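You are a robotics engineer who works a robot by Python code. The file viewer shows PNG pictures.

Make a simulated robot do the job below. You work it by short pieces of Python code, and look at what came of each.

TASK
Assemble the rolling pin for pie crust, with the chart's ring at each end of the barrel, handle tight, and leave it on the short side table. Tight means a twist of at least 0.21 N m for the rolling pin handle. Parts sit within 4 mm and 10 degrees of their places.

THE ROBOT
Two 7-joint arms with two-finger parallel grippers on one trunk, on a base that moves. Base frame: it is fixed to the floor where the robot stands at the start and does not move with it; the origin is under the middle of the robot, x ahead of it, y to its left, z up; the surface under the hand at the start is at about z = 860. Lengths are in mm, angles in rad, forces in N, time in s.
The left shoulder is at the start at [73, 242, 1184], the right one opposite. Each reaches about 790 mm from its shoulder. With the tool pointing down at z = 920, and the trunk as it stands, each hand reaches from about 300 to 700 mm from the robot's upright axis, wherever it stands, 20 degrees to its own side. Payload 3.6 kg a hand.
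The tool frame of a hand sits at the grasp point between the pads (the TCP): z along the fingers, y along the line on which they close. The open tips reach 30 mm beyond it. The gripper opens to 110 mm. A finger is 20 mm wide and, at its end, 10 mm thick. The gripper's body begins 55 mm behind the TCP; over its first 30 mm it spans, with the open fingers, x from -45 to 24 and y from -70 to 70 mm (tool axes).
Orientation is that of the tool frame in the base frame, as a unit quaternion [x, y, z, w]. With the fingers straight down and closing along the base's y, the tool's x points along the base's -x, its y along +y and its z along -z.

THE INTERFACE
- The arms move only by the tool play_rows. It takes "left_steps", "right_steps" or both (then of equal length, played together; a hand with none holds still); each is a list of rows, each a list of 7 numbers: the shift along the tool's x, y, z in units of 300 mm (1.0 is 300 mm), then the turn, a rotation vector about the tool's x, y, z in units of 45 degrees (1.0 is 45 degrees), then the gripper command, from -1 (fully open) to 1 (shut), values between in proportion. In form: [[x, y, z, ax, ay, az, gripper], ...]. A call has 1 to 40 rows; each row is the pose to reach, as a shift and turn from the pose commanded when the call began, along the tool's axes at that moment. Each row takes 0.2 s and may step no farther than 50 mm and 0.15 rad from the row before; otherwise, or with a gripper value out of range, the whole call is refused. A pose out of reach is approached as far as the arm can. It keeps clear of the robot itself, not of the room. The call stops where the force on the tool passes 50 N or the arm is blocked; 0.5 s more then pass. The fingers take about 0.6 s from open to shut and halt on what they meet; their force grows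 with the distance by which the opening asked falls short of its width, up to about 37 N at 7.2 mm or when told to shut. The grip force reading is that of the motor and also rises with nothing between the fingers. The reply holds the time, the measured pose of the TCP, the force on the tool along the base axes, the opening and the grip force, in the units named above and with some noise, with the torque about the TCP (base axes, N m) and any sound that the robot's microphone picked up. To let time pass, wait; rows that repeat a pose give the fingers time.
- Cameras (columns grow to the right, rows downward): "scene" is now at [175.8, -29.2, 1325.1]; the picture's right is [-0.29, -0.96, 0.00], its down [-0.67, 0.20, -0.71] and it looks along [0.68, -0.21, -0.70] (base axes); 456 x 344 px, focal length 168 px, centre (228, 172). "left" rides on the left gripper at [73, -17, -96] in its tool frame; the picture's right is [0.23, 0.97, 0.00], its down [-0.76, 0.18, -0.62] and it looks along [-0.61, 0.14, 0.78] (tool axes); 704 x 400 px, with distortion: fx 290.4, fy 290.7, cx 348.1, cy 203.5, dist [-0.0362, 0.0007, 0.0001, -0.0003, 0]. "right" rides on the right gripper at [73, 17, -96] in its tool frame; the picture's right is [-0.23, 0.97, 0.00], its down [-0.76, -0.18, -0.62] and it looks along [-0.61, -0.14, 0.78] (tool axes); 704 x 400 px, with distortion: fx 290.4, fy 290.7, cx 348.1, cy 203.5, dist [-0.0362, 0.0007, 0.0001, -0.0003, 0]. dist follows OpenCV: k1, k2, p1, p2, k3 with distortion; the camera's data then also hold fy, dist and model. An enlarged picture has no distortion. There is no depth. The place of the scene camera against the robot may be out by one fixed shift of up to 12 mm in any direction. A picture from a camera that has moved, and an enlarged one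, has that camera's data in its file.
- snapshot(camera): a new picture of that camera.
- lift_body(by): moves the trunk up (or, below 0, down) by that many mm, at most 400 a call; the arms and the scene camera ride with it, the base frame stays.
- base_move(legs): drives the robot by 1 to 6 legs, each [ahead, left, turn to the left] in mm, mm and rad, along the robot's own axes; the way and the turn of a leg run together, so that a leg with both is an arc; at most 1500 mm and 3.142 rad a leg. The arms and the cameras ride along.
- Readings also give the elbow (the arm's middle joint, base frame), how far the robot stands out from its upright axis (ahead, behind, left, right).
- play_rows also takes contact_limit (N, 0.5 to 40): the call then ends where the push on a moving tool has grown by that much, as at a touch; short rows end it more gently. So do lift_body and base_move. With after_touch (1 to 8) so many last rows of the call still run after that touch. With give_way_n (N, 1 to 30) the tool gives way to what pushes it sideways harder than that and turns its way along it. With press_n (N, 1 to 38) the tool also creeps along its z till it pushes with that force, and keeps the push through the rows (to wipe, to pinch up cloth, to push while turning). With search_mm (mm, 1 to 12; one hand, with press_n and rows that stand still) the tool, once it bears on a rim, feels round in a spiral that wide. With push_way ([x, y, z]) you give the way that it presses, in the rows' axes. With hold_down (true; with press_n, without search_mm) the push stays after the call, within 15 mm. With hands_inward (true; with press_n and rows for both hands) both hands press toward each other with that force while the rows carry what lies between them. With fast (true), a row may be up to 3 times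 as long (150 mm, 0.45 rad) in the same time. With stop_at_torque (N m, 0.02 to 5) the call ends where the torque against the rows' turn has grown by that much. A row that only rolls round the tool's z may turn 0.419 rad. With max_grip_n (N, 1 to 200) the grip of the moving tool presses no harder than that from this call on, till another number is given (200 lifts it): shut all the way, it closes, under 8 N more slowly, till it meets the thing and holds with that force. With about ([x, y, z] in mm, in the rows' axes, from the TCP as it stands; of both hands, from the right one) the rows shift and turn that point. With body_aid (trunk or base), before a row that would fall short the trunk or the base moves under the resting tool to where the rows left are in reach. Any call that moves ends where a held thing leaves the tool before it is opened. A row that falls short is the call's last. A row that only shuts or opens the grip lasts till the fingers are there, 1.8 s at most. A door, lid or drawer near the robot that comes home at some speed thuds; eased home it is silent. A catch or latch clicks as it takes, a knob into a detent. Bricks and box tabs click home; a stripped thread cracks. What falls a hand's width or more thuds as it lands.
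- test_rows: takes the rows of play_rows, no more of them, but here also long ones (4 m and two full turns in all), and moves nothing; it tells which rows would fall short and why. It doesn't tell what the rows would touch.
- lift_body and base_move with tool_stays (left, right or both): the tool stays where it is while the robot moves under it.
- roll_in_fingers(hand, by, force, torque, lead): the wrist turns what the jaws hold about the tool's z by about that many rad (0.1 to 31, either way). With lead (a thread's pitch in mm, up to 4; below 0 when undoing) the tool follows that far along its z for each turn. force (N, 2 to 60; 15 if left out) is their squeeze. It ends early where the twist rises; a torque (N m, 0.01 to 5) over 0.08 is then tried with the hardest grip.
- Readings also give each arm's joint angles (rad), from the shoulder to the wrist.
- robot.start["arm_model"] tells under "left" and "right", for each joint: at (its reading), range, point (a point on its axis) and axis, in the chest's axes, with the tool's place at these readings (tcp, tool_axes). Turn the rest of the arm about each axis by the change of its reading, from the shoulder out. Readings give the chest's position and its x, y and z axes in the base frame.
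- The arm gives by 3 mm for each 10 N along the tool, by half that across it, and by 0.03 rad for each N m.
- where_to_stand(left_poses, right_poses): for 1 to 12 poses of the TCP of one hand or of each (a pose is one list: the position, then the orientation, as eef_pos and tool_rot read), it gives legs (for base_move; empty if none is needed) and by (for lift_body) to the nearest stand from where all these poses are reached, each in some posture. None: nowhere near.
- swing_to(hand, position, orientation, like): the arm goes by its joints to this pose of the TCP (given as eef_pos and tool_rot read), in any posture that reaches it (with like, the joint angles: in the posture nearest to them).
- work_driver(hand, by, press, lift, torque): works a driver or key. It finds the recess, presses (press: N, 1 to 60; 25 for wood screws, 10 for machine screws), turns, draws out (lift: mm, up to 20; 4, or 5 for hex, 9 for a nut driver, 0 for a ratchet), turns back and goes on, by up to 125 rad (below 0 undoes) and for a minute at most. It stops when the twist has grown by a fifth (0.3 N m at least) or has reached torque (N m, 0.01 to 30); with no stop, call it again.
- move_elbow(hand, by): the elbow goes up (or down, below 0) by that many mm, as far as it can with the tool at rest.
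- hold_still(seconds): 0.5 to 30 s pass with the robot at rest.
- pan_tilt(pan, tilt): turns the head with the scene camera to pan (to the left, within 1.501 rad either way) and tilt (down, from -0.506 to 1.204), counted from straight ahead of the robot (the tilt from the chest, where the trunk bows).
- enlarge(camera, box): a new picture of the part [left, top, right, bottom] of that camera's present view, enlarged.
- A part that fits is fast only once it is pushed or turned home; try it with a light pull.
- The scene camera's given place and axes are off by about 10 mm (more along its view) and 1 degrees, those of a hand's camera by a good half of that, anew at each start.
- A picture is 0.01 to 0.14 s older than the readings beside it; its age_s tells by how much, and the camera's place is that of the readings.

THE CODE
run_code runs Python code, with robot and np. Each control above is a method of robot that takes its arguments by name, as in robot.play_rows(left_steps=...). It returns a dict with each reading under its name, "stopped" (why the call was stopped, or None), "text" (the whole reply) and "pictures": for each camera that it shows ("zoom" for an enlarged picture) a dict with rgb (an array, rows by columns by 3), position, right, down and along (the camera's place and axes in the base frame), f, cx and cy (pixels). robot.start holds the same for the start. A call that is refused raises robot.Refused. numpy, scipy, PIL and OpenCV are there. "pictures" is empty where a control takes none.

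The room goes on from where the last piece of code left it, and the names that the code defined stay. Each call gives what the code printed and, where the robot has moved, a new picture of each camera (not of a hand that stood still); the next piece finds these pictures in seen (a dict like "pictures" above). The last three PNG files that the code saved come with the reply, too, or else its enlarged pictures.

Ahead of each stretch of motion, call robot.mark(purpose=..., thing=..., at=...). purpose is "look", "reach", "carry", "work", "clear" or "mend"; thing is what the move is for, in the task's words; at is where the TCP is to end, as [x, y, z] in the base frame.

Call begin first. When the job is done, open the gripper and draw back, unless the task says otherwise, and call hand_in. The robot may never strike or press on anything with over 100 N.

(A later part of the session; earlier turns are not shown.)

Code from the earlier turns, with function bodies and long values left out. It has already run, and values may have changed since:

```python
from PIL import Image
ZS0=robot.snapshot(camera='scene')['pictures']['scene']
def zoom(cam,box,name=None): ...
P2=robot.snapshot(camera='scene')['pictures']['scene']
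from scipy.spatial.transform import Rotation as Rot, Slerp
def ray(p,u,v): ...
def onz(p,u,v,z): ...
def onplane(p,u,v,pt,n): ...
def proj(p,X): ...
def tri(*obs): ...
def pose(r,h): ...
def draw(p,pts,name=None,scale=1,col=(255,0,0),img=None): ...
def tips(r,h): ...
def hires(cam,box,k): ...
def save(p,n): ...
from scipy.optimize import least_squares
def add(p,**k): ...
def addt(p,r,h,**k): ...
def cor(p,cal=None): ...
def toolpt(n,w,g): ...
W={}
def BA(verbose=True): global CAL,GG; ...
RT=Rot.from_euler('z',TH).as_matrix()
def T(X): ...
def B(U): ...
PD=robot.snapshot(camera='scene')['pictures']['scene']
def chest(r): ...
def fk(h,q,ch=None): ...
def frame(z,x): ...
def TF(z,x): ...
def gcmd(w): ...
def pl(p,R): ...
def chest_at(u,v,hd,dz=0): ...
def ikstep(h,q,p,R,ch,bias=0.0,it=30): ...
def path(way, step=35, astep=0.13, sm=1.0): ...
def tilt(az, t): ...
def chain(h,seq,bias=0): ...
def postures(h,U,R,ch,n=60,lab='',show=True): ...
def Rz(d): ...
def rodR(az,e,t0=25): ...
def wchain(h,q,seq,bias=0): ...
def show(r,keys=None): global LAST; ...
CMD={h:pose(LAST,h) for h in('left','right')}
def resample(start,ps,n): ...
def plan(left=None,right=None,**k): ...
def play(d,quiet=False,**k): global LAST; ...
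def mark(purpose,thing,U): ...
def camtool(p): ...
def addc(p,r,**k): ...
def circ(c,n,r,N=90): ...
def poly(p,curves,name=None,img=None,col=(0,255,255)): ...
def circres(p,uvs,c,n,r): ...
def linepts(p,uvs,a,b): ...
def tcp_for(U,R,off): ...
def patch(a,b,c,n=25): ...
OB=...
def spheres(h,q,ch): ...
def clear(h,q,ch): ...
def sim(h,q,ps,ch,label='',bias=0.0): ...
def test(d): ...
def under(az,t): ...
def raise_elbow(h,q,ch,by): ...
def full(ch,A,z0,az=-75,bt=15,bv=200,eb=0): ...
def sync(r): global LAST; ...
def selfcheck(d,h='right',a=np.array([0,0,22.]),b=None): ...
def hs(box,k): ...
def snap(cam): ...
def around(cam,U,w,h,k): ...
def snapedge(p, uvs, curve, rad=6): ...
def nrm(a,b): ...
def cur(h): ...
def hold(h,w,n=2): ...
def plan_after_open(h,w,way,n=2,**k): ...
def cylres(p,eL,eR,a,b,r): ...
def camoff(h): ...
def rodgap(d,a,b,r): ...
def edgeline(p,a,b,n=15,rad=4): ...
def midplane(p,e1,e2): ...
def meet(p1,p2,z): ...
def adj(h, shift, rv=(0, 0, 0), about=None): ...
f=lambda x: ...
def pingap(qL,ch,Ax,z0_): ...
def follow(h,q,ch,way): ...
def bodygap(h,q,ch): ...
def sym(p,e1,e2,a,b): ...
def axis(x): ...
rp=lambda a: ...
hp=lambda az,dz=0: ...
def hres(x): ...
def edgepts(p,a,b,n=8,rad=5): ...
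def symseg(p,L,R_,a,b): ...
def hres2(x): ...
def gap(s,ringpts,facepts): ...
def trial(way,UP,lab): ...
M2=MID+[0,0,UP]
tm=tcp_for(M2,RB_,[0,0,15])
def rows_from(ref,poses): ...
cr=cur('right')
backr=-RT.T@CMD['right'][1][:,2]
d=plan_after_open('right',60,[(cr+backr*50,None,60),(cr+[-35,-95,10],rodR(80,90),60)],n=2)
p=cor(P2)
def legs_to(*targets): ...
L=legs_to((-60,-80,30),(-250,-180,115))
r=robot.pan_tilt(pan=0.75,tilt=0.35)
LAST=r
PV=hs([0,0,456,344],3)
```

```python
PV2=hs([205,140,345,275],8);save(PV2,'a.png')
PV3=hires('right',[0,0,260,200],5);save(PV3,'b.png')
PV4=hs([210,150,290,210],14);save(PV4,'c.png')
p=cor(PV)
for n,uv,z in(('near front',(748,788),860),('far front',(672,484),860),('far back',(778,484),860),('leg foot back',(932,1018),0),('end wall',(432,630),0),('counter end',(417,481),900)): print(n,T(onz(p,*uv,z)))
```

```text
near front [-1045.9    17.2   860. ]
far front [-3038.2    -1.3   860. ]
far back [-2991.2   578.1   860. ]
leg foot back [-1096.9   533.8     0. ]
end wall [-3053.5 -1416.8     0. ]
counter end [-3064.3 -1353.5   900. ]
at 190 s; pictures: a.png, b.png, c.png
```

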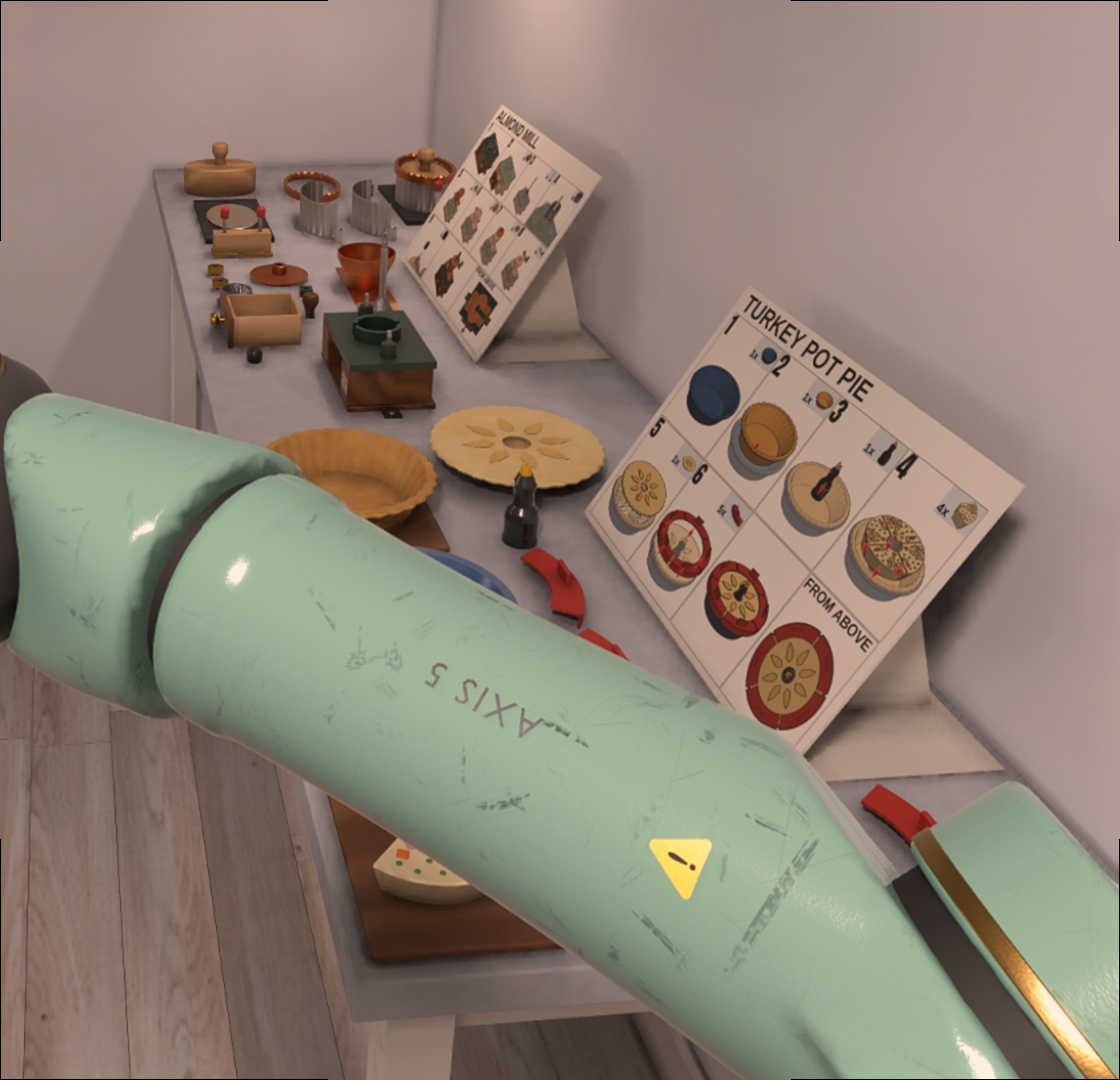

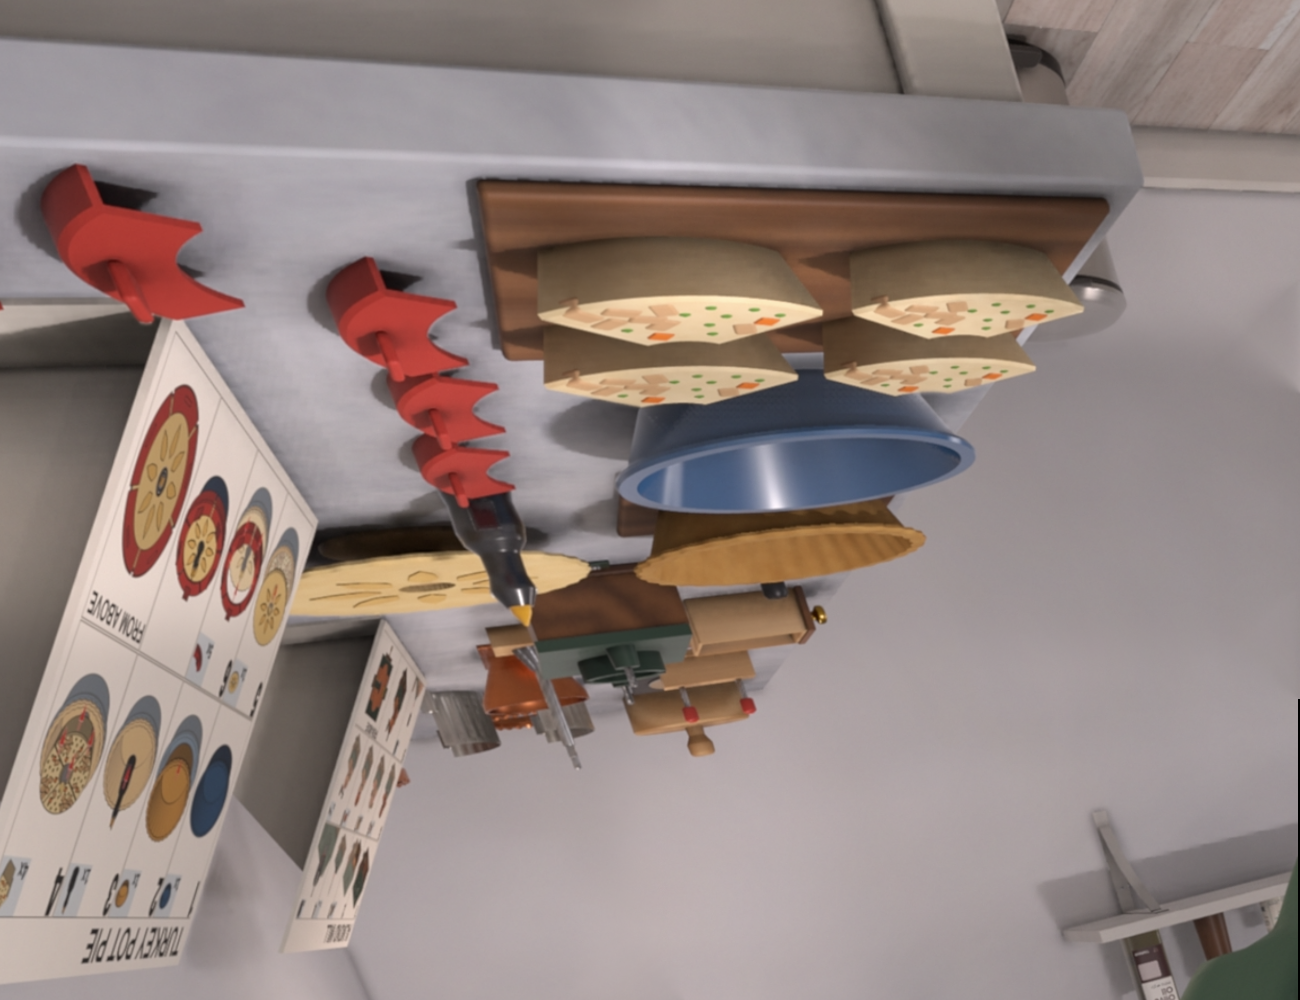

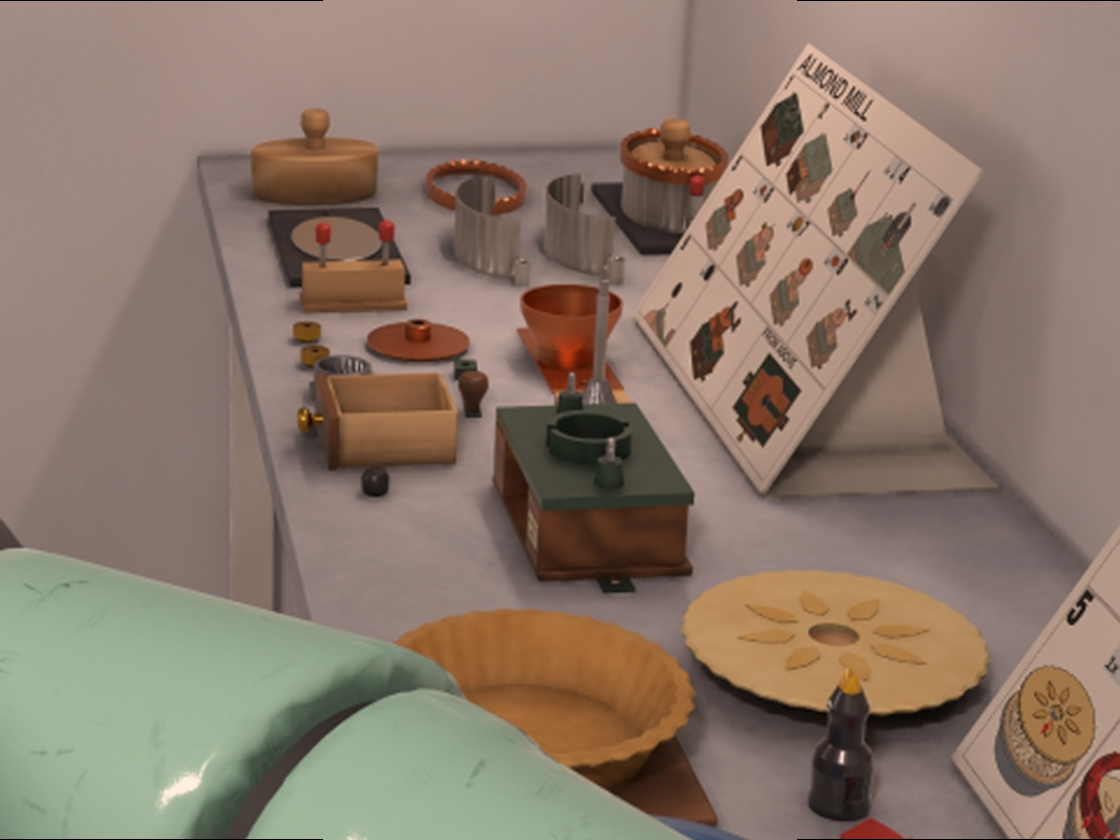

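```python
p=cor(PD)
print('work table back right',T(onz(p,1296/3,221/3,859)),'front right',T(onz(cor(ZS0),430,275,859)),'front left',T(W['tc']))
print('plate',[T(onz(p,u/3,v/3,870)).tolist() for u,v in((1155,545),(1230,492),(1345,600))],'pink',T(onz(p,1045/3,398/3,859)),T(onz(p,1170/3,482/3,859)))
PV5=hires('right',[180,0,600,260],3);Image.fromarray(PV5['rgb'][::-1,::-1]).save('a.png')
```

```text
work table back right [ 932.3 -481.8  859. ] front right [ 326.9 -478.6  859. ] front left [320.7 596.6 858.6]
plate [[423.2, -306.0, 870.0], [501.5, -372.9, 870.0], [422.9, -460.9, 870.0]] pink [ 564.6 -207.2  859. ] [ 503.2 -329.1  859. ]
at 190 s; pictures: a.png
```

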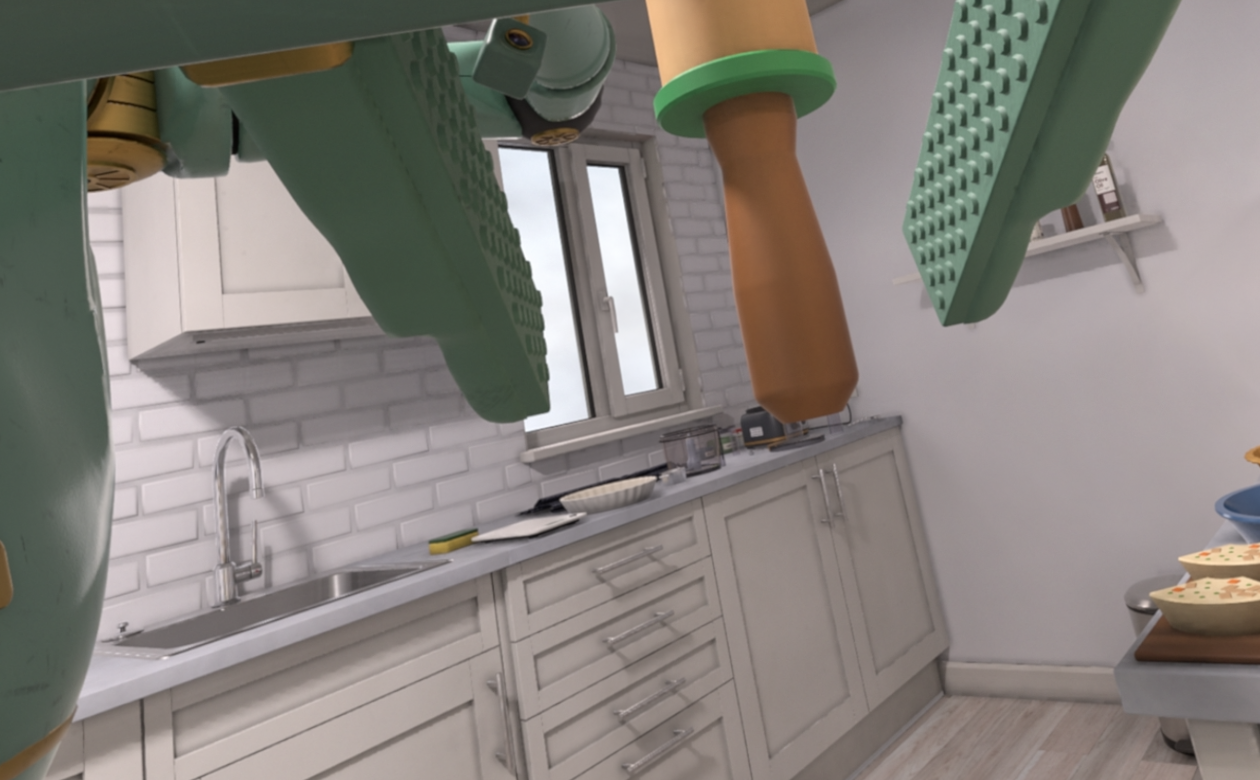

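```python
PLACE=np.array([685,-250,859+25.7])
mark('carry','rolling pin to the short side table',PLACE+[0,0,16])
r=robot.pan_tilt(pan=0.1,tilt=0.7);LAST=r
L=legs_to((-130,-330,-125),(65,-370,-22));print(L)
r=robot.base_move(legs=L);sync(r);show(r)
LB=hires('left',[220,0,520,290],3);save(LB,'a.png')
PV=hs([60,60,400,344],4);pc=cor(PV);ax_=np.array([np.cos(np.radians(78)),np.sin(np.radians(78)),0])
poly(pc,[np.array([B(PLACE+ax_*212-[0,0,25]),B(PLACE-ax_*212-[0,0,25])]),np.array([B([u,v,859]) for u,v in((322,300),(322,-480),(922,-480),(922,0))])],'b.png');
```

```text
[[-128.70902421701146, -194.06534015097336, -2.181661564992912], [198.42066454671533, -27.289044681883112, -0.3839724354387525]]
t 200.4 stopped: None
left T [ 449.  -548.6 1346.6] z [ 0.21  -0.933 -0.291] x [-0.061  0.285 -0.957] w 44.4 37.1 F [-1.9, 0.4, -0.2] [0.08, -0.02, 0.02] 
    q [1.618, 0.555, -1.623, 2.136, 0.672, -0.635, 1.306] elb [ 455.5  -85.1 1414.6]
right T [ 405.8 -676.1 1173.1] z [ 0.18   0.889 -0.422] x [-0.078 -0.415 -0.907] w 59.8 0.1 F [0.5, 0.6, 0.1] [0.01, -0.02, 0.01] 
    q [0.895, 1.072, -1.14, 1.688, -1.091, 1.232, 1.297] elb [  93.8 -902.9 1305.4]
base [  60.  -373.3] -15.4 chest [-55.7, -379.7, 1410.3] out [473.0, 326.0, 441.0, 575.0]
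  >> cut short: leg 1
at 200 s; pictures: scene, right, left, a.png, b.png
```

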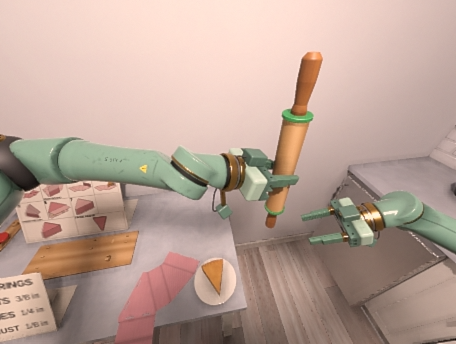

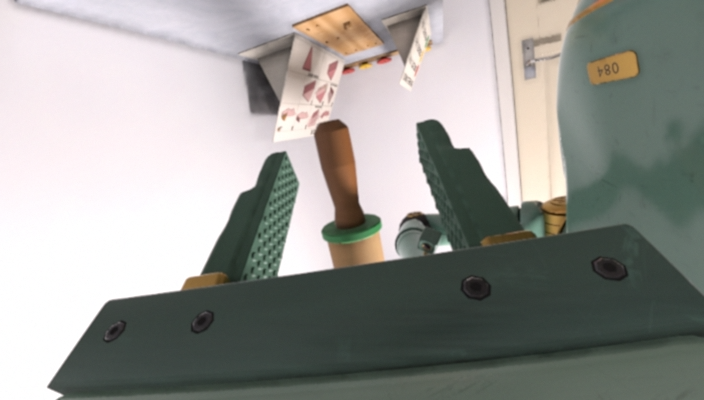

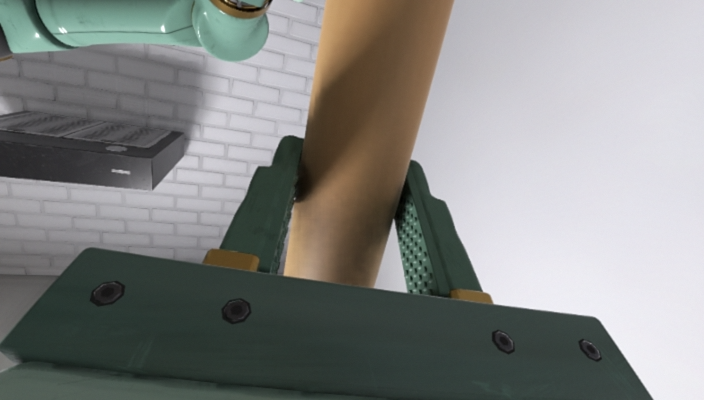

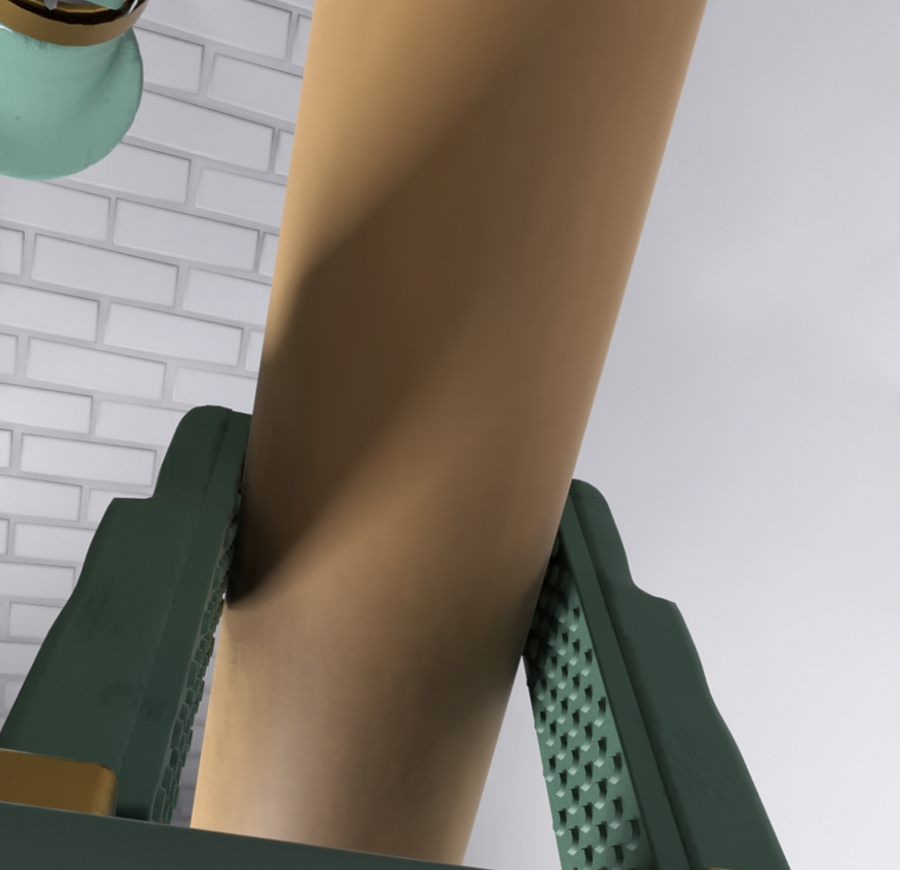

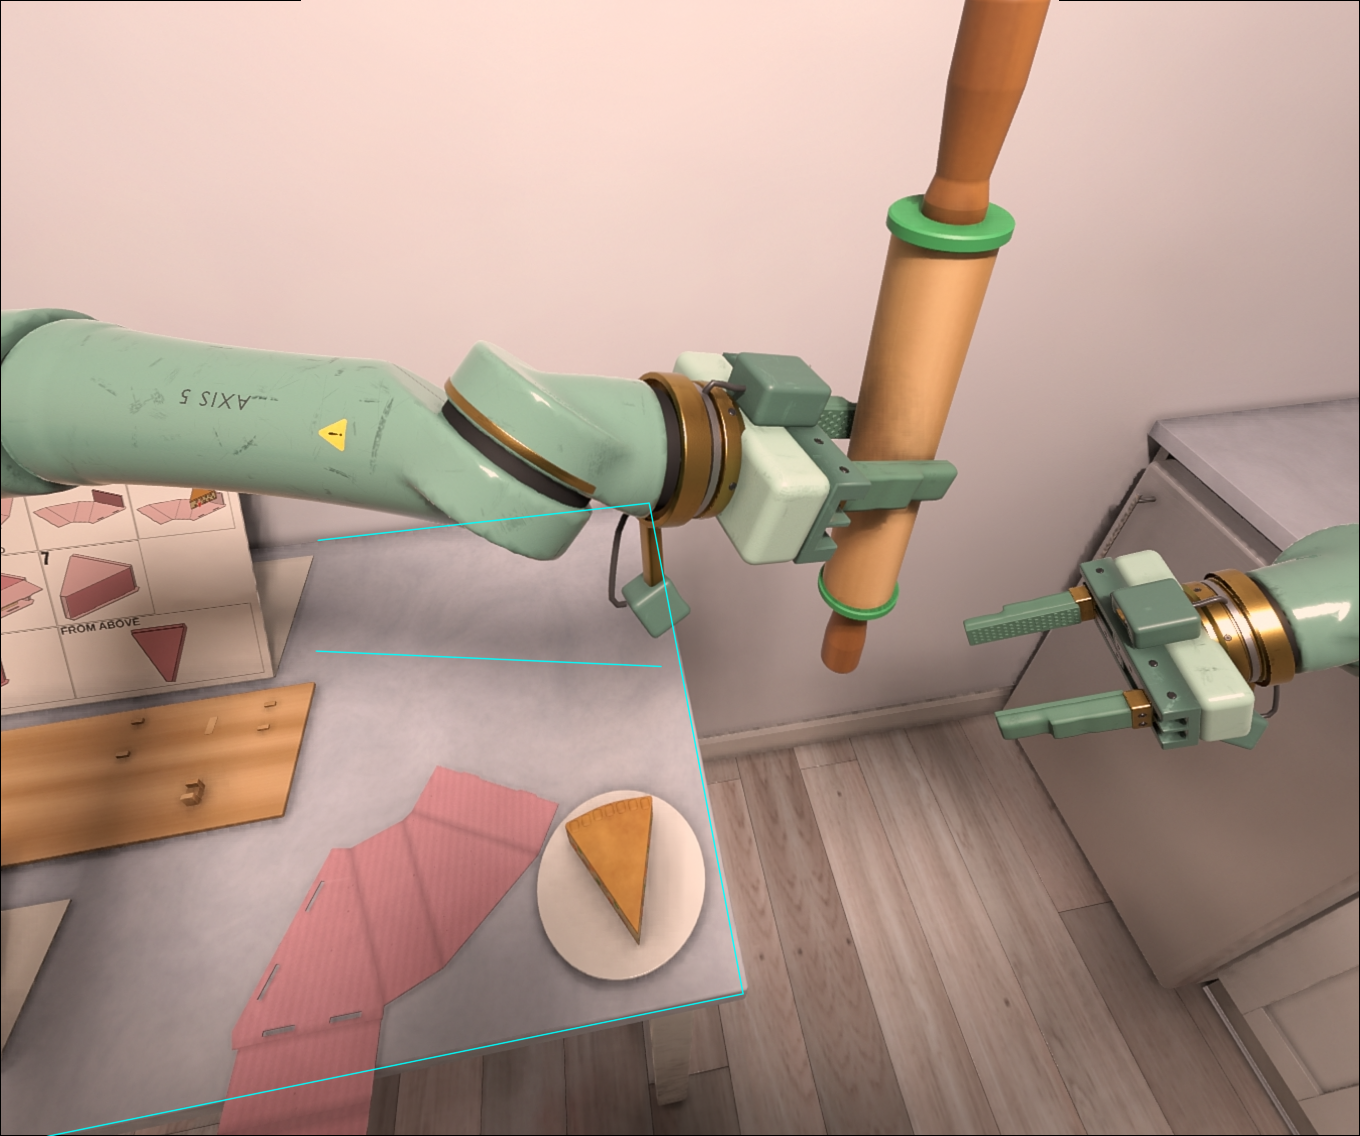

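```python
l=cor(LB);t,R=camtool(LB);eL=edgeline(l,(314,3),(191,820));eR=edgeline(l,(706,3),(464,860))
x=least_squares(lambda x:cylres(l,eL,eR,t+R@[0,x[0],x[1]],R@np.array([1,x[2],x[3]]),22.55),[0,15,0,.3]).x;print(x,np.degrees(np.arctan(x[3])))
pin_c=np.array([0,0,x[1]]);ang=np.degrees(np.arctan(x[3]));pin_d=np.array([1,0,x[3]])/np.hypot(1,x[3])
r=robot.lift_body(by=-150);sync(r)
RP=tilt(78,17);tp_=tcp_for(PLACE,RP,pin_c)
d=plan(left=[([600,-390,1110],under(-92,20),None),(tp_+[0,-12,85],RP,None),(tp_+[0,0,22],RP,None)],sm=1.3);test(d)
qR=np.array(LAST['right_joint angles']);sp=spheres('right',qR,chest(LAST))+[(cur('right'),55,'tips')];o=[]
for p,R,_ in d['left']:
    pts=np.array([p+R@(pin_c+pin_d*s_) for s_ in np.linspace(-212,212,15)])@RT
    o.append((round(pts[:,2].min()-859),round(OB['slice'].query(pts)[0].min()),round(min(np.linalg.norm(pts-c_,axis=1).min()-r_ for c_,r_,_ in sp))))
print(o)
```

```text
[-0.052 15.694 -0.007  0.319] 17.712464623798382
left  20 err 0.000 m 0.29 dq 0.24 [ 1.53  0.47 -1.89  1.09  1.9  -1.65 -0.32] elb [ 483. -119. 1211.] {}
every row is in reach
[(120, 621, 68), (117, 611, 76), (111, 586, 96), (104, 546, 128), (97, 497, 163), (93, 446, 194), (92, 396, 218), (94, 348, 233), (98, 301, 240), (101, 257, 236), (102, 215, 224), (103, 176, 215), (103, 138, 216), (103, 105, 226), (98, 76, 243), (85, 55, 261), (67, 44, 275), (53, 39, 283), (46, 38, 286), (45, 38, 287)]
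at 203 s; pictures: scene, right, left
```

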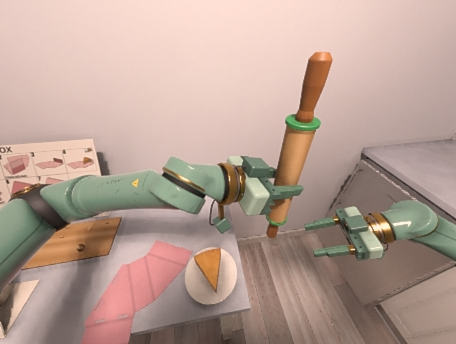

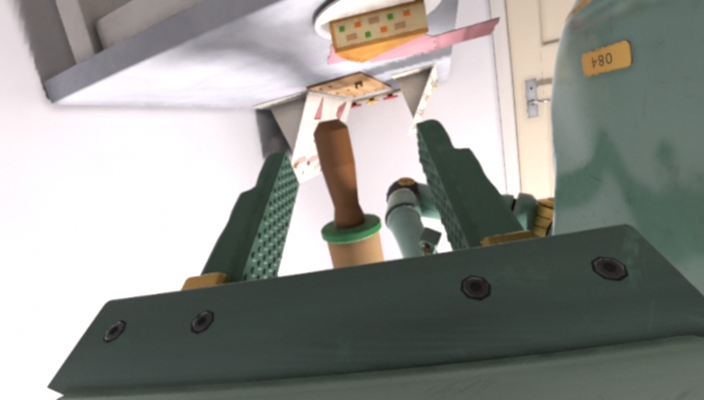

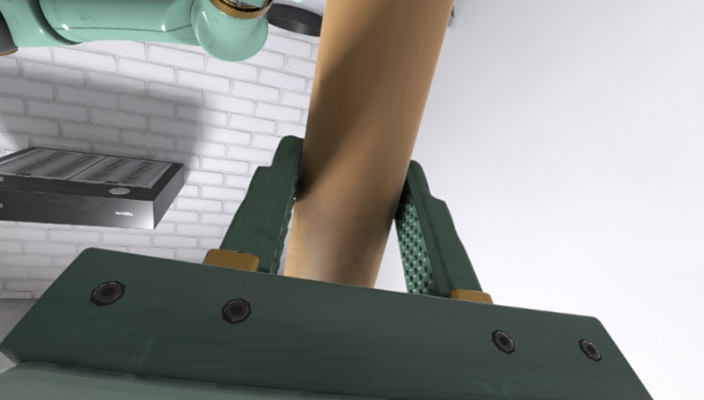

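```python
r=play(d)
SA=around('scene',PLACE+[0,0,30],220,110,6);save(SA,'a.png')
RA=hires('right',[0,30,380,230],3.5);save(RA,'b.png')
```

```text
left off [0.  0.8 1.9] [-0.005  0.005 -0.004]
t 207.7 stopped: None
left T [ 684.1 -253.7  923.6] z [ 0.057  0.281 -0.958] x [0.204 0.936 0.286] w 44.4 36.9 F [0.0, 0.0, -0.1] [-0.08, 0.08, 0.01] 
    q [1.506, 0.483, -1.826, 1.107, 1.88, -1.693, -0.309] elb [ 480.3 -112.5 1201.9]
right T [ 405.1 -675.1 1023.2] z [ 0.179  0.89  -0.42 ] x [-0.078 -0.413 -0.907] w 59.8 0.0 F [0.4, -0.4, 0.4] [0.05, 0.01, -0.02] 
    q [0.827, 1.119, -1.005, 1.794, -1.138, 1.213, 1.347] elb [  92.7 -913.4 1150.7]
base [  59.9 -373.4] -15.4 chest [-34.3, -392.4, 1259.3] out [629.0, 326.0, 435.0, 585.0]
  >> left joints allow a turn about the tool's z of: [2.618, -3.491]
at 208 s; pictures: scene, left, a.png, b.png
```

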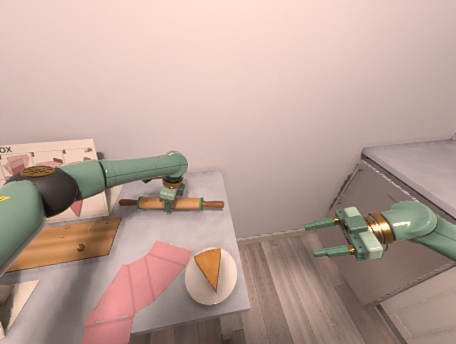

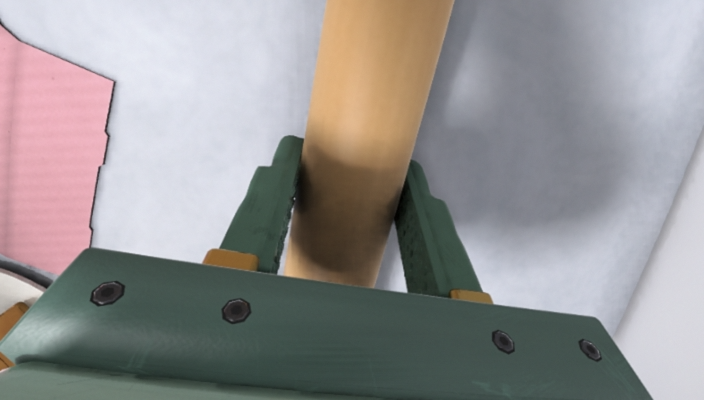

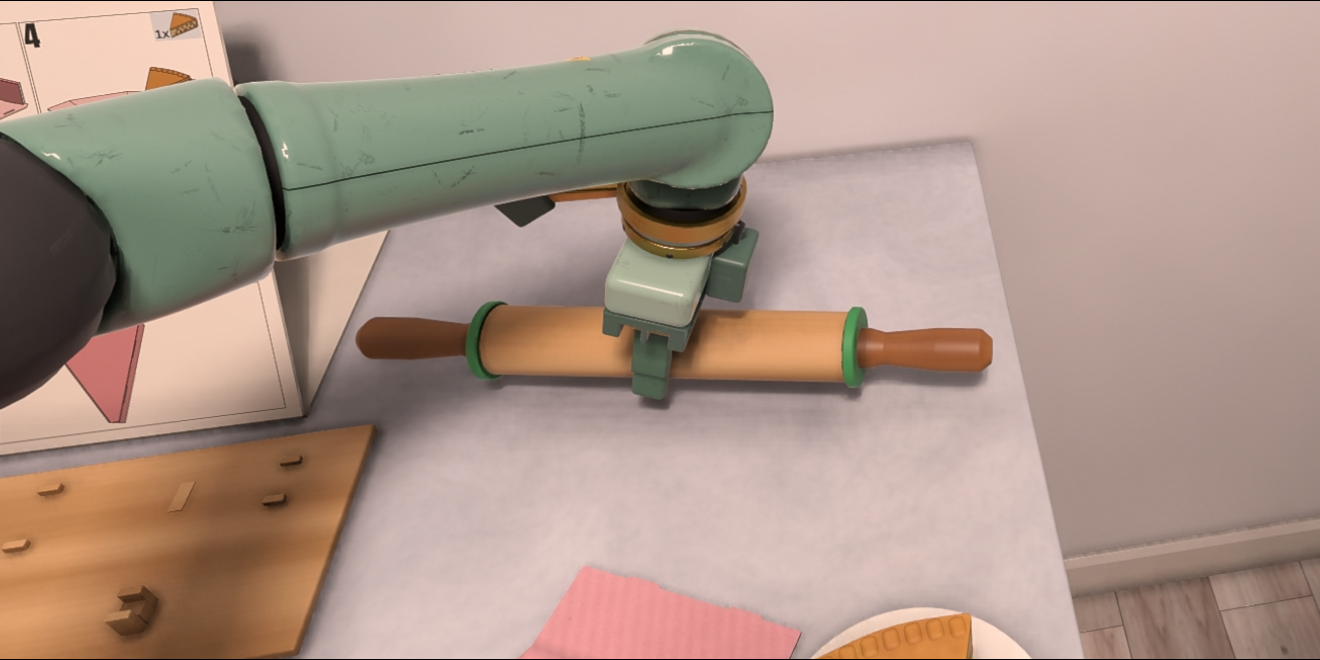

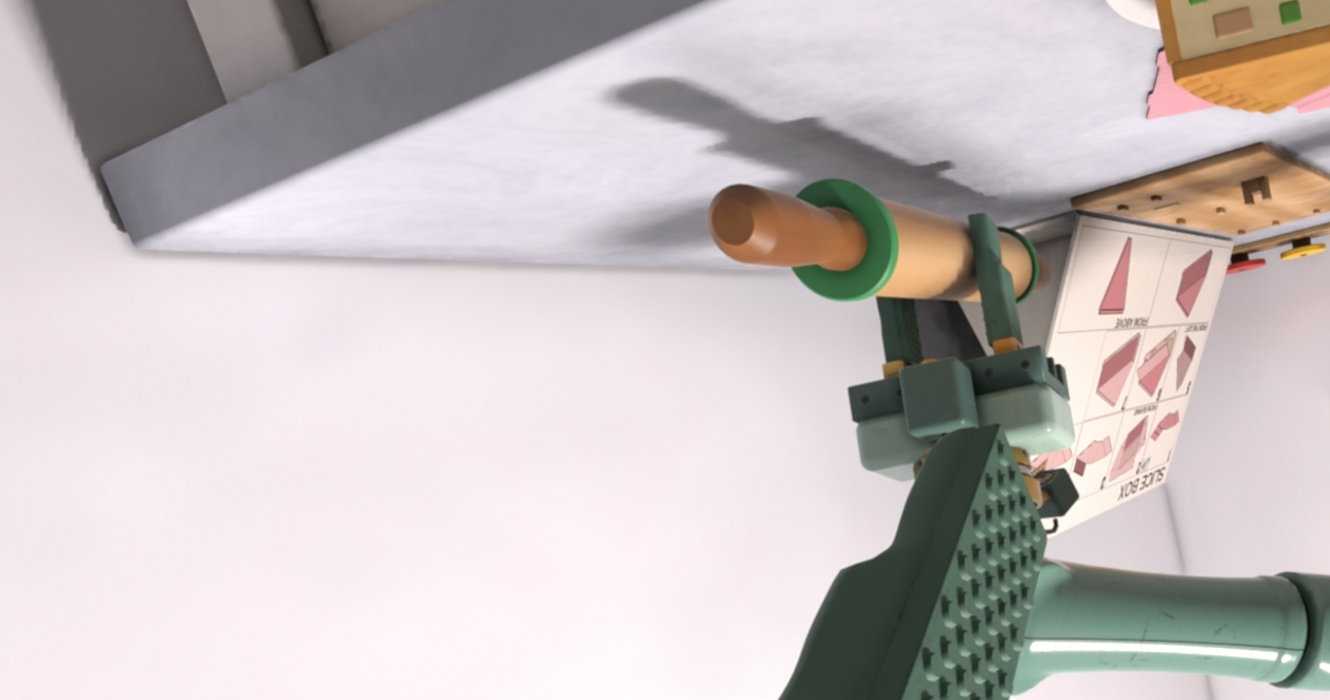

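```python
s=cor(SA);rr=cor(RA)
a1=tri((s,991,351),(rr,733,215));a2=tri((s,854,347),(rr,845,240));a3=tri((s,487,340),(rr,1005,264));print(T(a1[0]),a1[1],T(a2[0]),a2[1],T(a3[0]),a3[1])
RP2=tilt(78,17.9);c=cur('left')
ps=[(B(c+[0,0,-z]),RP2,1.) for z in(4,9,14,18,20,21.5,23,24.5,26,27,28,29,30)]
r=play({'left':ps},contact_limit=5)
RA=hires('right',[150,30,340,150],6);Image.fromarray(RA['rgb'][::-1,::-1]).save('b.png')
```

```text
[ 639.  -459.3  913.2] [0.9, 0.9] [ 656.5 -372.3  913.2] [1.0, 1.0] [ 706.9 -132.   905.1] [0.2, 0.2]
left RESYNC left off [-0.2  0.7  7.2] [0.005 0.    0.001]
t 210.6 stopped: stopped in row 12 (left hand): the force on the tool changed by as much as was asked; the commanded pose now lies on the row's line, as far along as the tool got
left T [ 683.9 -253.7  898.9] z [ 0.063  0.306 -0.95 ] x [0.197 0.929 0.312] w 44.4 36.7 F [0.7, 0.4, 1.5] [0.05, -0.07, 0.05] 
    q [1.457, 0.445, -1.831, 1.042, 1.834, -1.662, -0.325] elb [ 479.1 -124.1 1188.4]
right T [ 404.7 -675.1 1023.2] z [ 0.181  0.889 -0.421] x [-0.079 -0.413 -0.907] w 59.8 0.0 F [0.1, 0.4, 0.3] [-0.01, 0.0, 0.01] 
    q [0.827, 1.117, -1.005, 1.794, -1.138, 1.213, 1.347] elb [  92.7 -913.4 1150.7]
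base [  59.9 -373.4] -15.4 chest [-35.0, -392.5, 1259.0] out [629.0, 326.0, 423.0, 585.0]
  >> left joints allow a turn about the tool's z of: [2.618, -3.491]
  >> stopped in row 12 (left hand): the force on the tool changed by as much as was asked; the commanded pose now lies on the row's line, as far along as the tool got
at 211 s; pictures: scene, left, b.png
```

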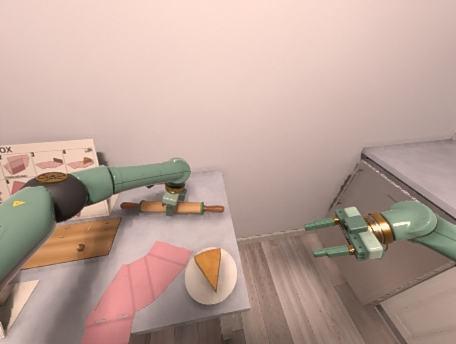

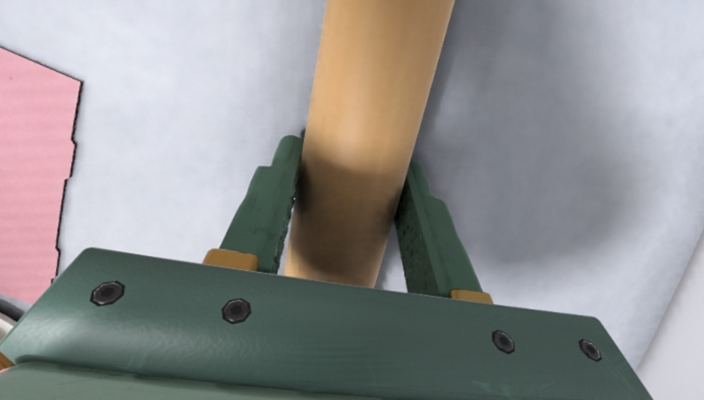

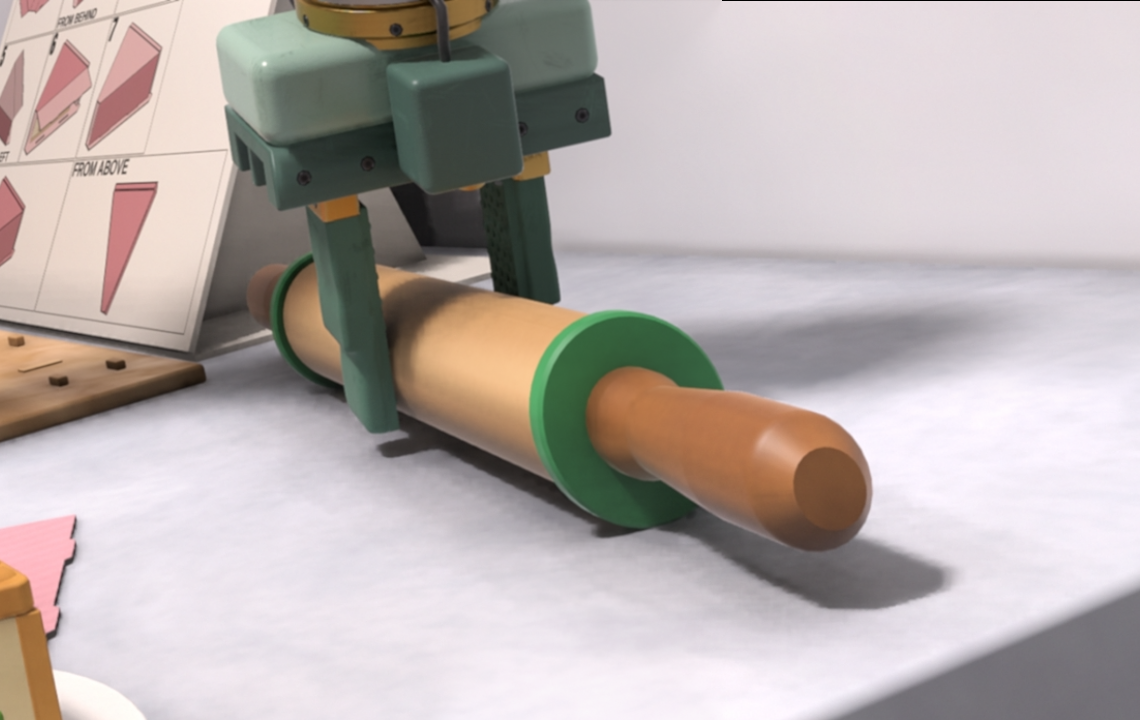

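```python
c=cur('left')
mark('clear','rolling pin',c+[-70,20,170])
d=plan_after_open('left',54,[(c+[0,0,55],None,80),(c+[-70,20,170],tilt(78,5),90)],n=1)
d['left']=hold('left',49,4)+d['left']
r=play(d)
S1=around('scene',PLACE+[0,0,10],180,90,7);save(S1,'a.png')
RA1=hires('right',[150,30,340,150],6);Image.fromarray(RA1['rgb'][::-1,::-1]).save('b.png')
```

```text
left off [-0.5  0.4 -2.3] [-0.001 -0.001 -0.002]
t 214.6 stopped: None
left T [ 613.3 -233.4 1066.6] z [ 0.019  0.085 -0.996] x [0.209 0.974 0.087] w 88.5 0.1 F [0.0, 1.2, 0.9] [0.01, 0.01, 0.0] 
    q [1.782, 0.841, -1.738, 1.677, 2.19, -1.885, -0.084] elb [ 448.8   -4.8 1277.6]
right T [ 404.7 -675.1 1023.3] z [ 0.181  0.889 -0.421] x [-0.079 -0.413 -0.907] w 59.8 0.1 F [0.2, 0.2, 0.2] [-0.01, 0.02, 0.01] 
    q [0.827, 1.119, -1.005, 1.794, -1.138, 1.213, 1.347] elb [  91.  -913.1 1151.3]
base [  59.9 -373.4] -15.4 chest [-34.9, -392.4, 1259.0] out [556.0, 326.0, 526.0, 585.0]
  >> left joints allow a turn about the tool's z of: [3.491, -3.491]
at 215 s; pictures: scene, left, a.png, b.png
```

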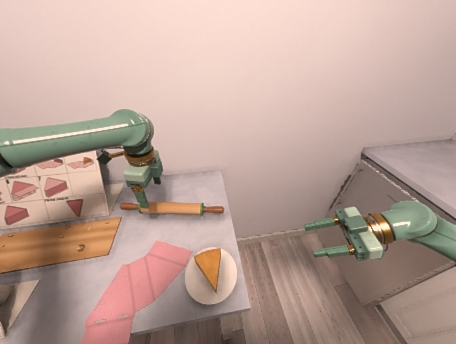

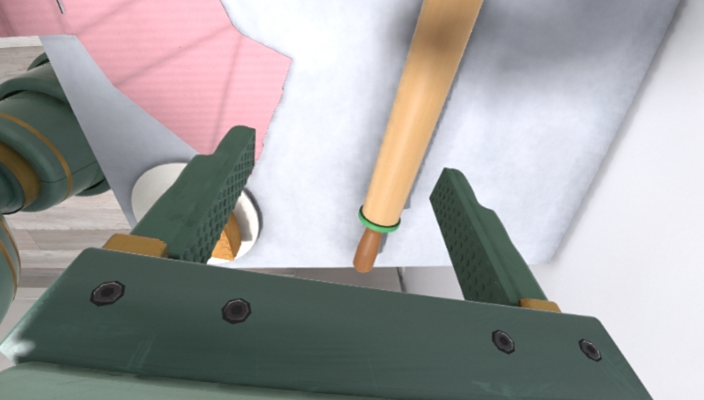

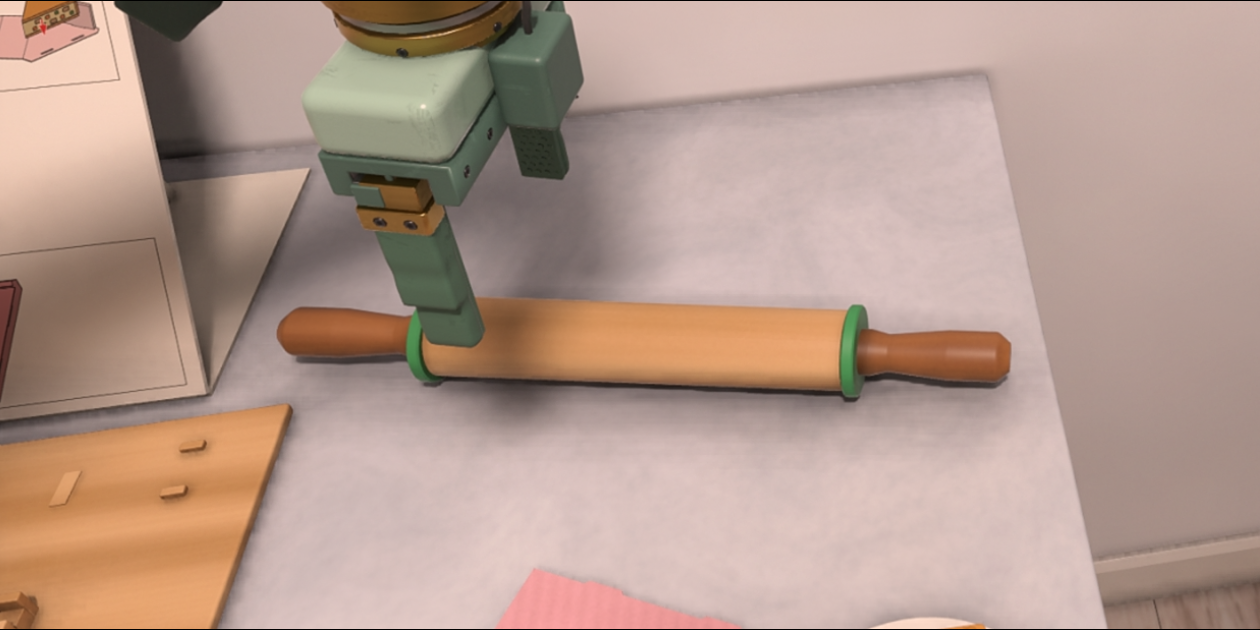

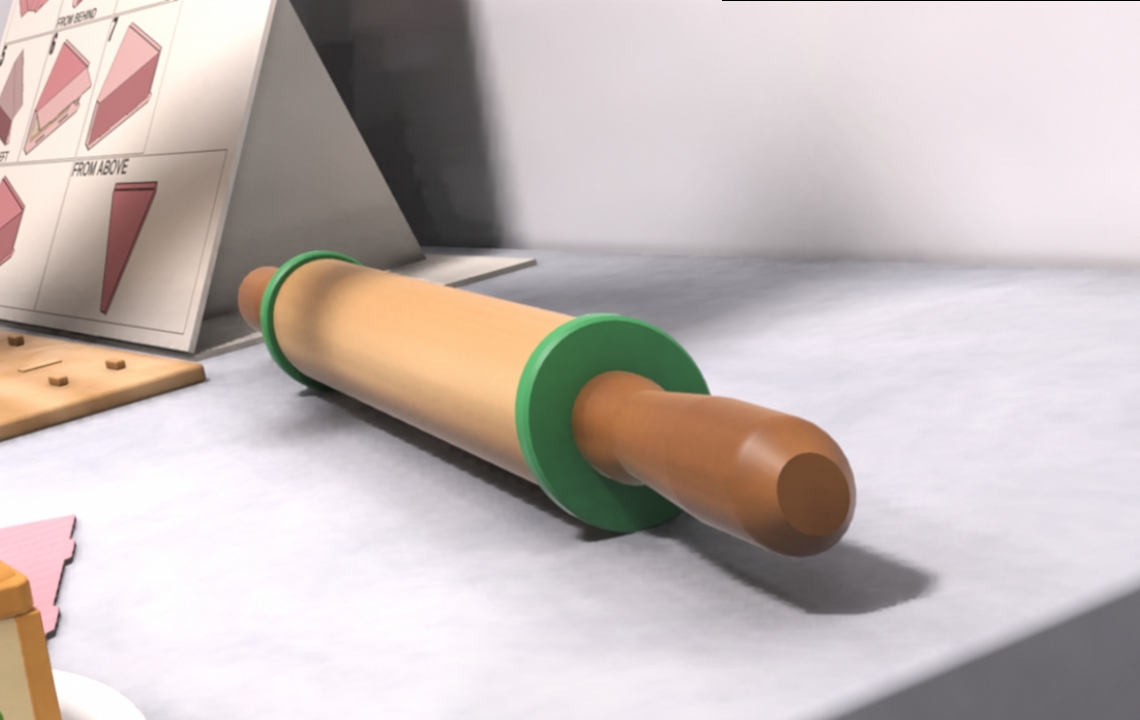

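```python
r=robot.hold_still(seconds=3);LAST=r
RA2=hires('right',[150,30,340,150],6);Image.fromarray(RA2['rgb'][::-1,::-1]).save('b.png')
def cen(p):
    a=p['rgb'].astype(int);m=(a[...,1]>a[...,0]+35)&(a[...,1]>a[...,2]+15);yy,xx=np.nonzero(m);return xx.mean(),yy.mean()
print(cen(RA1),cen(RA2),r['time_s'])
```

```text
(np.float64(575.8765423774527), np.float64(345.3910053266806)) (np.float64(575.4893446989878), np.float64(344.5606020245072)) 217.6
at 218 s; pictures: scene, b.png
```

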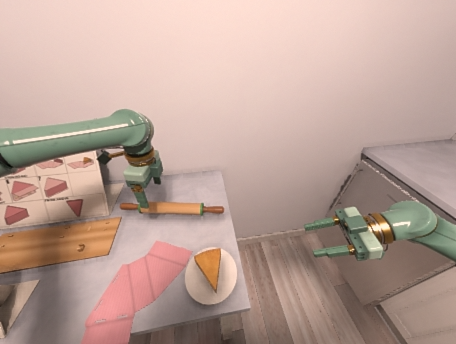

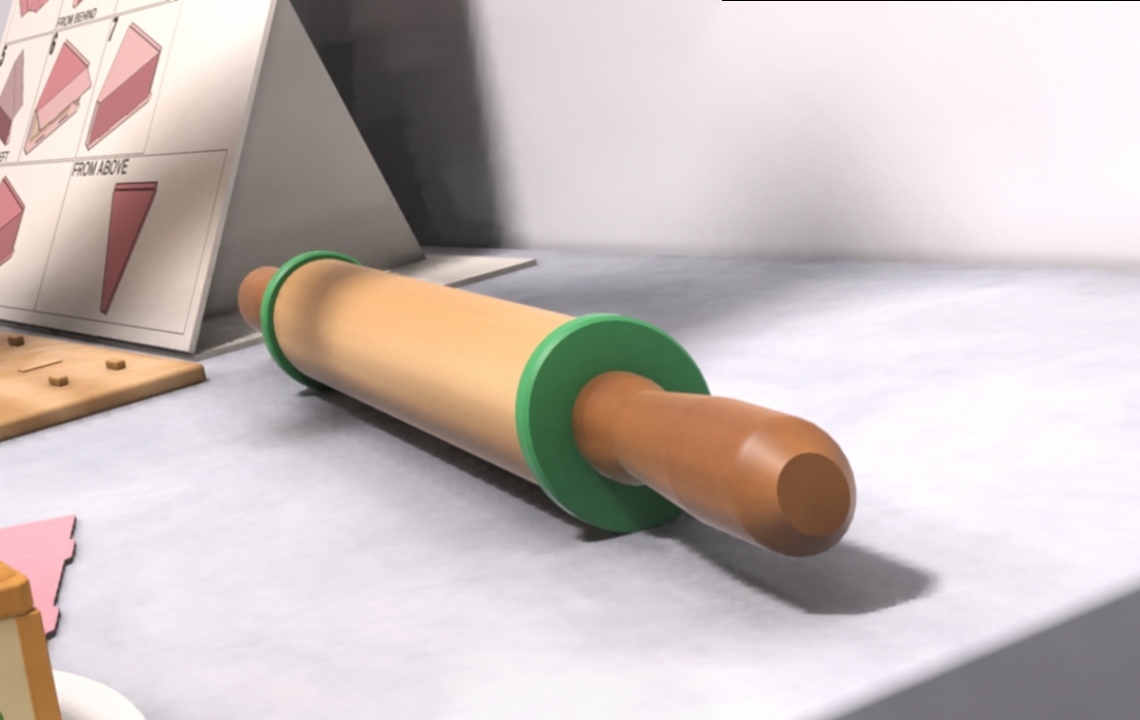

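Request:
hand_in()

```text
Handed in.
```

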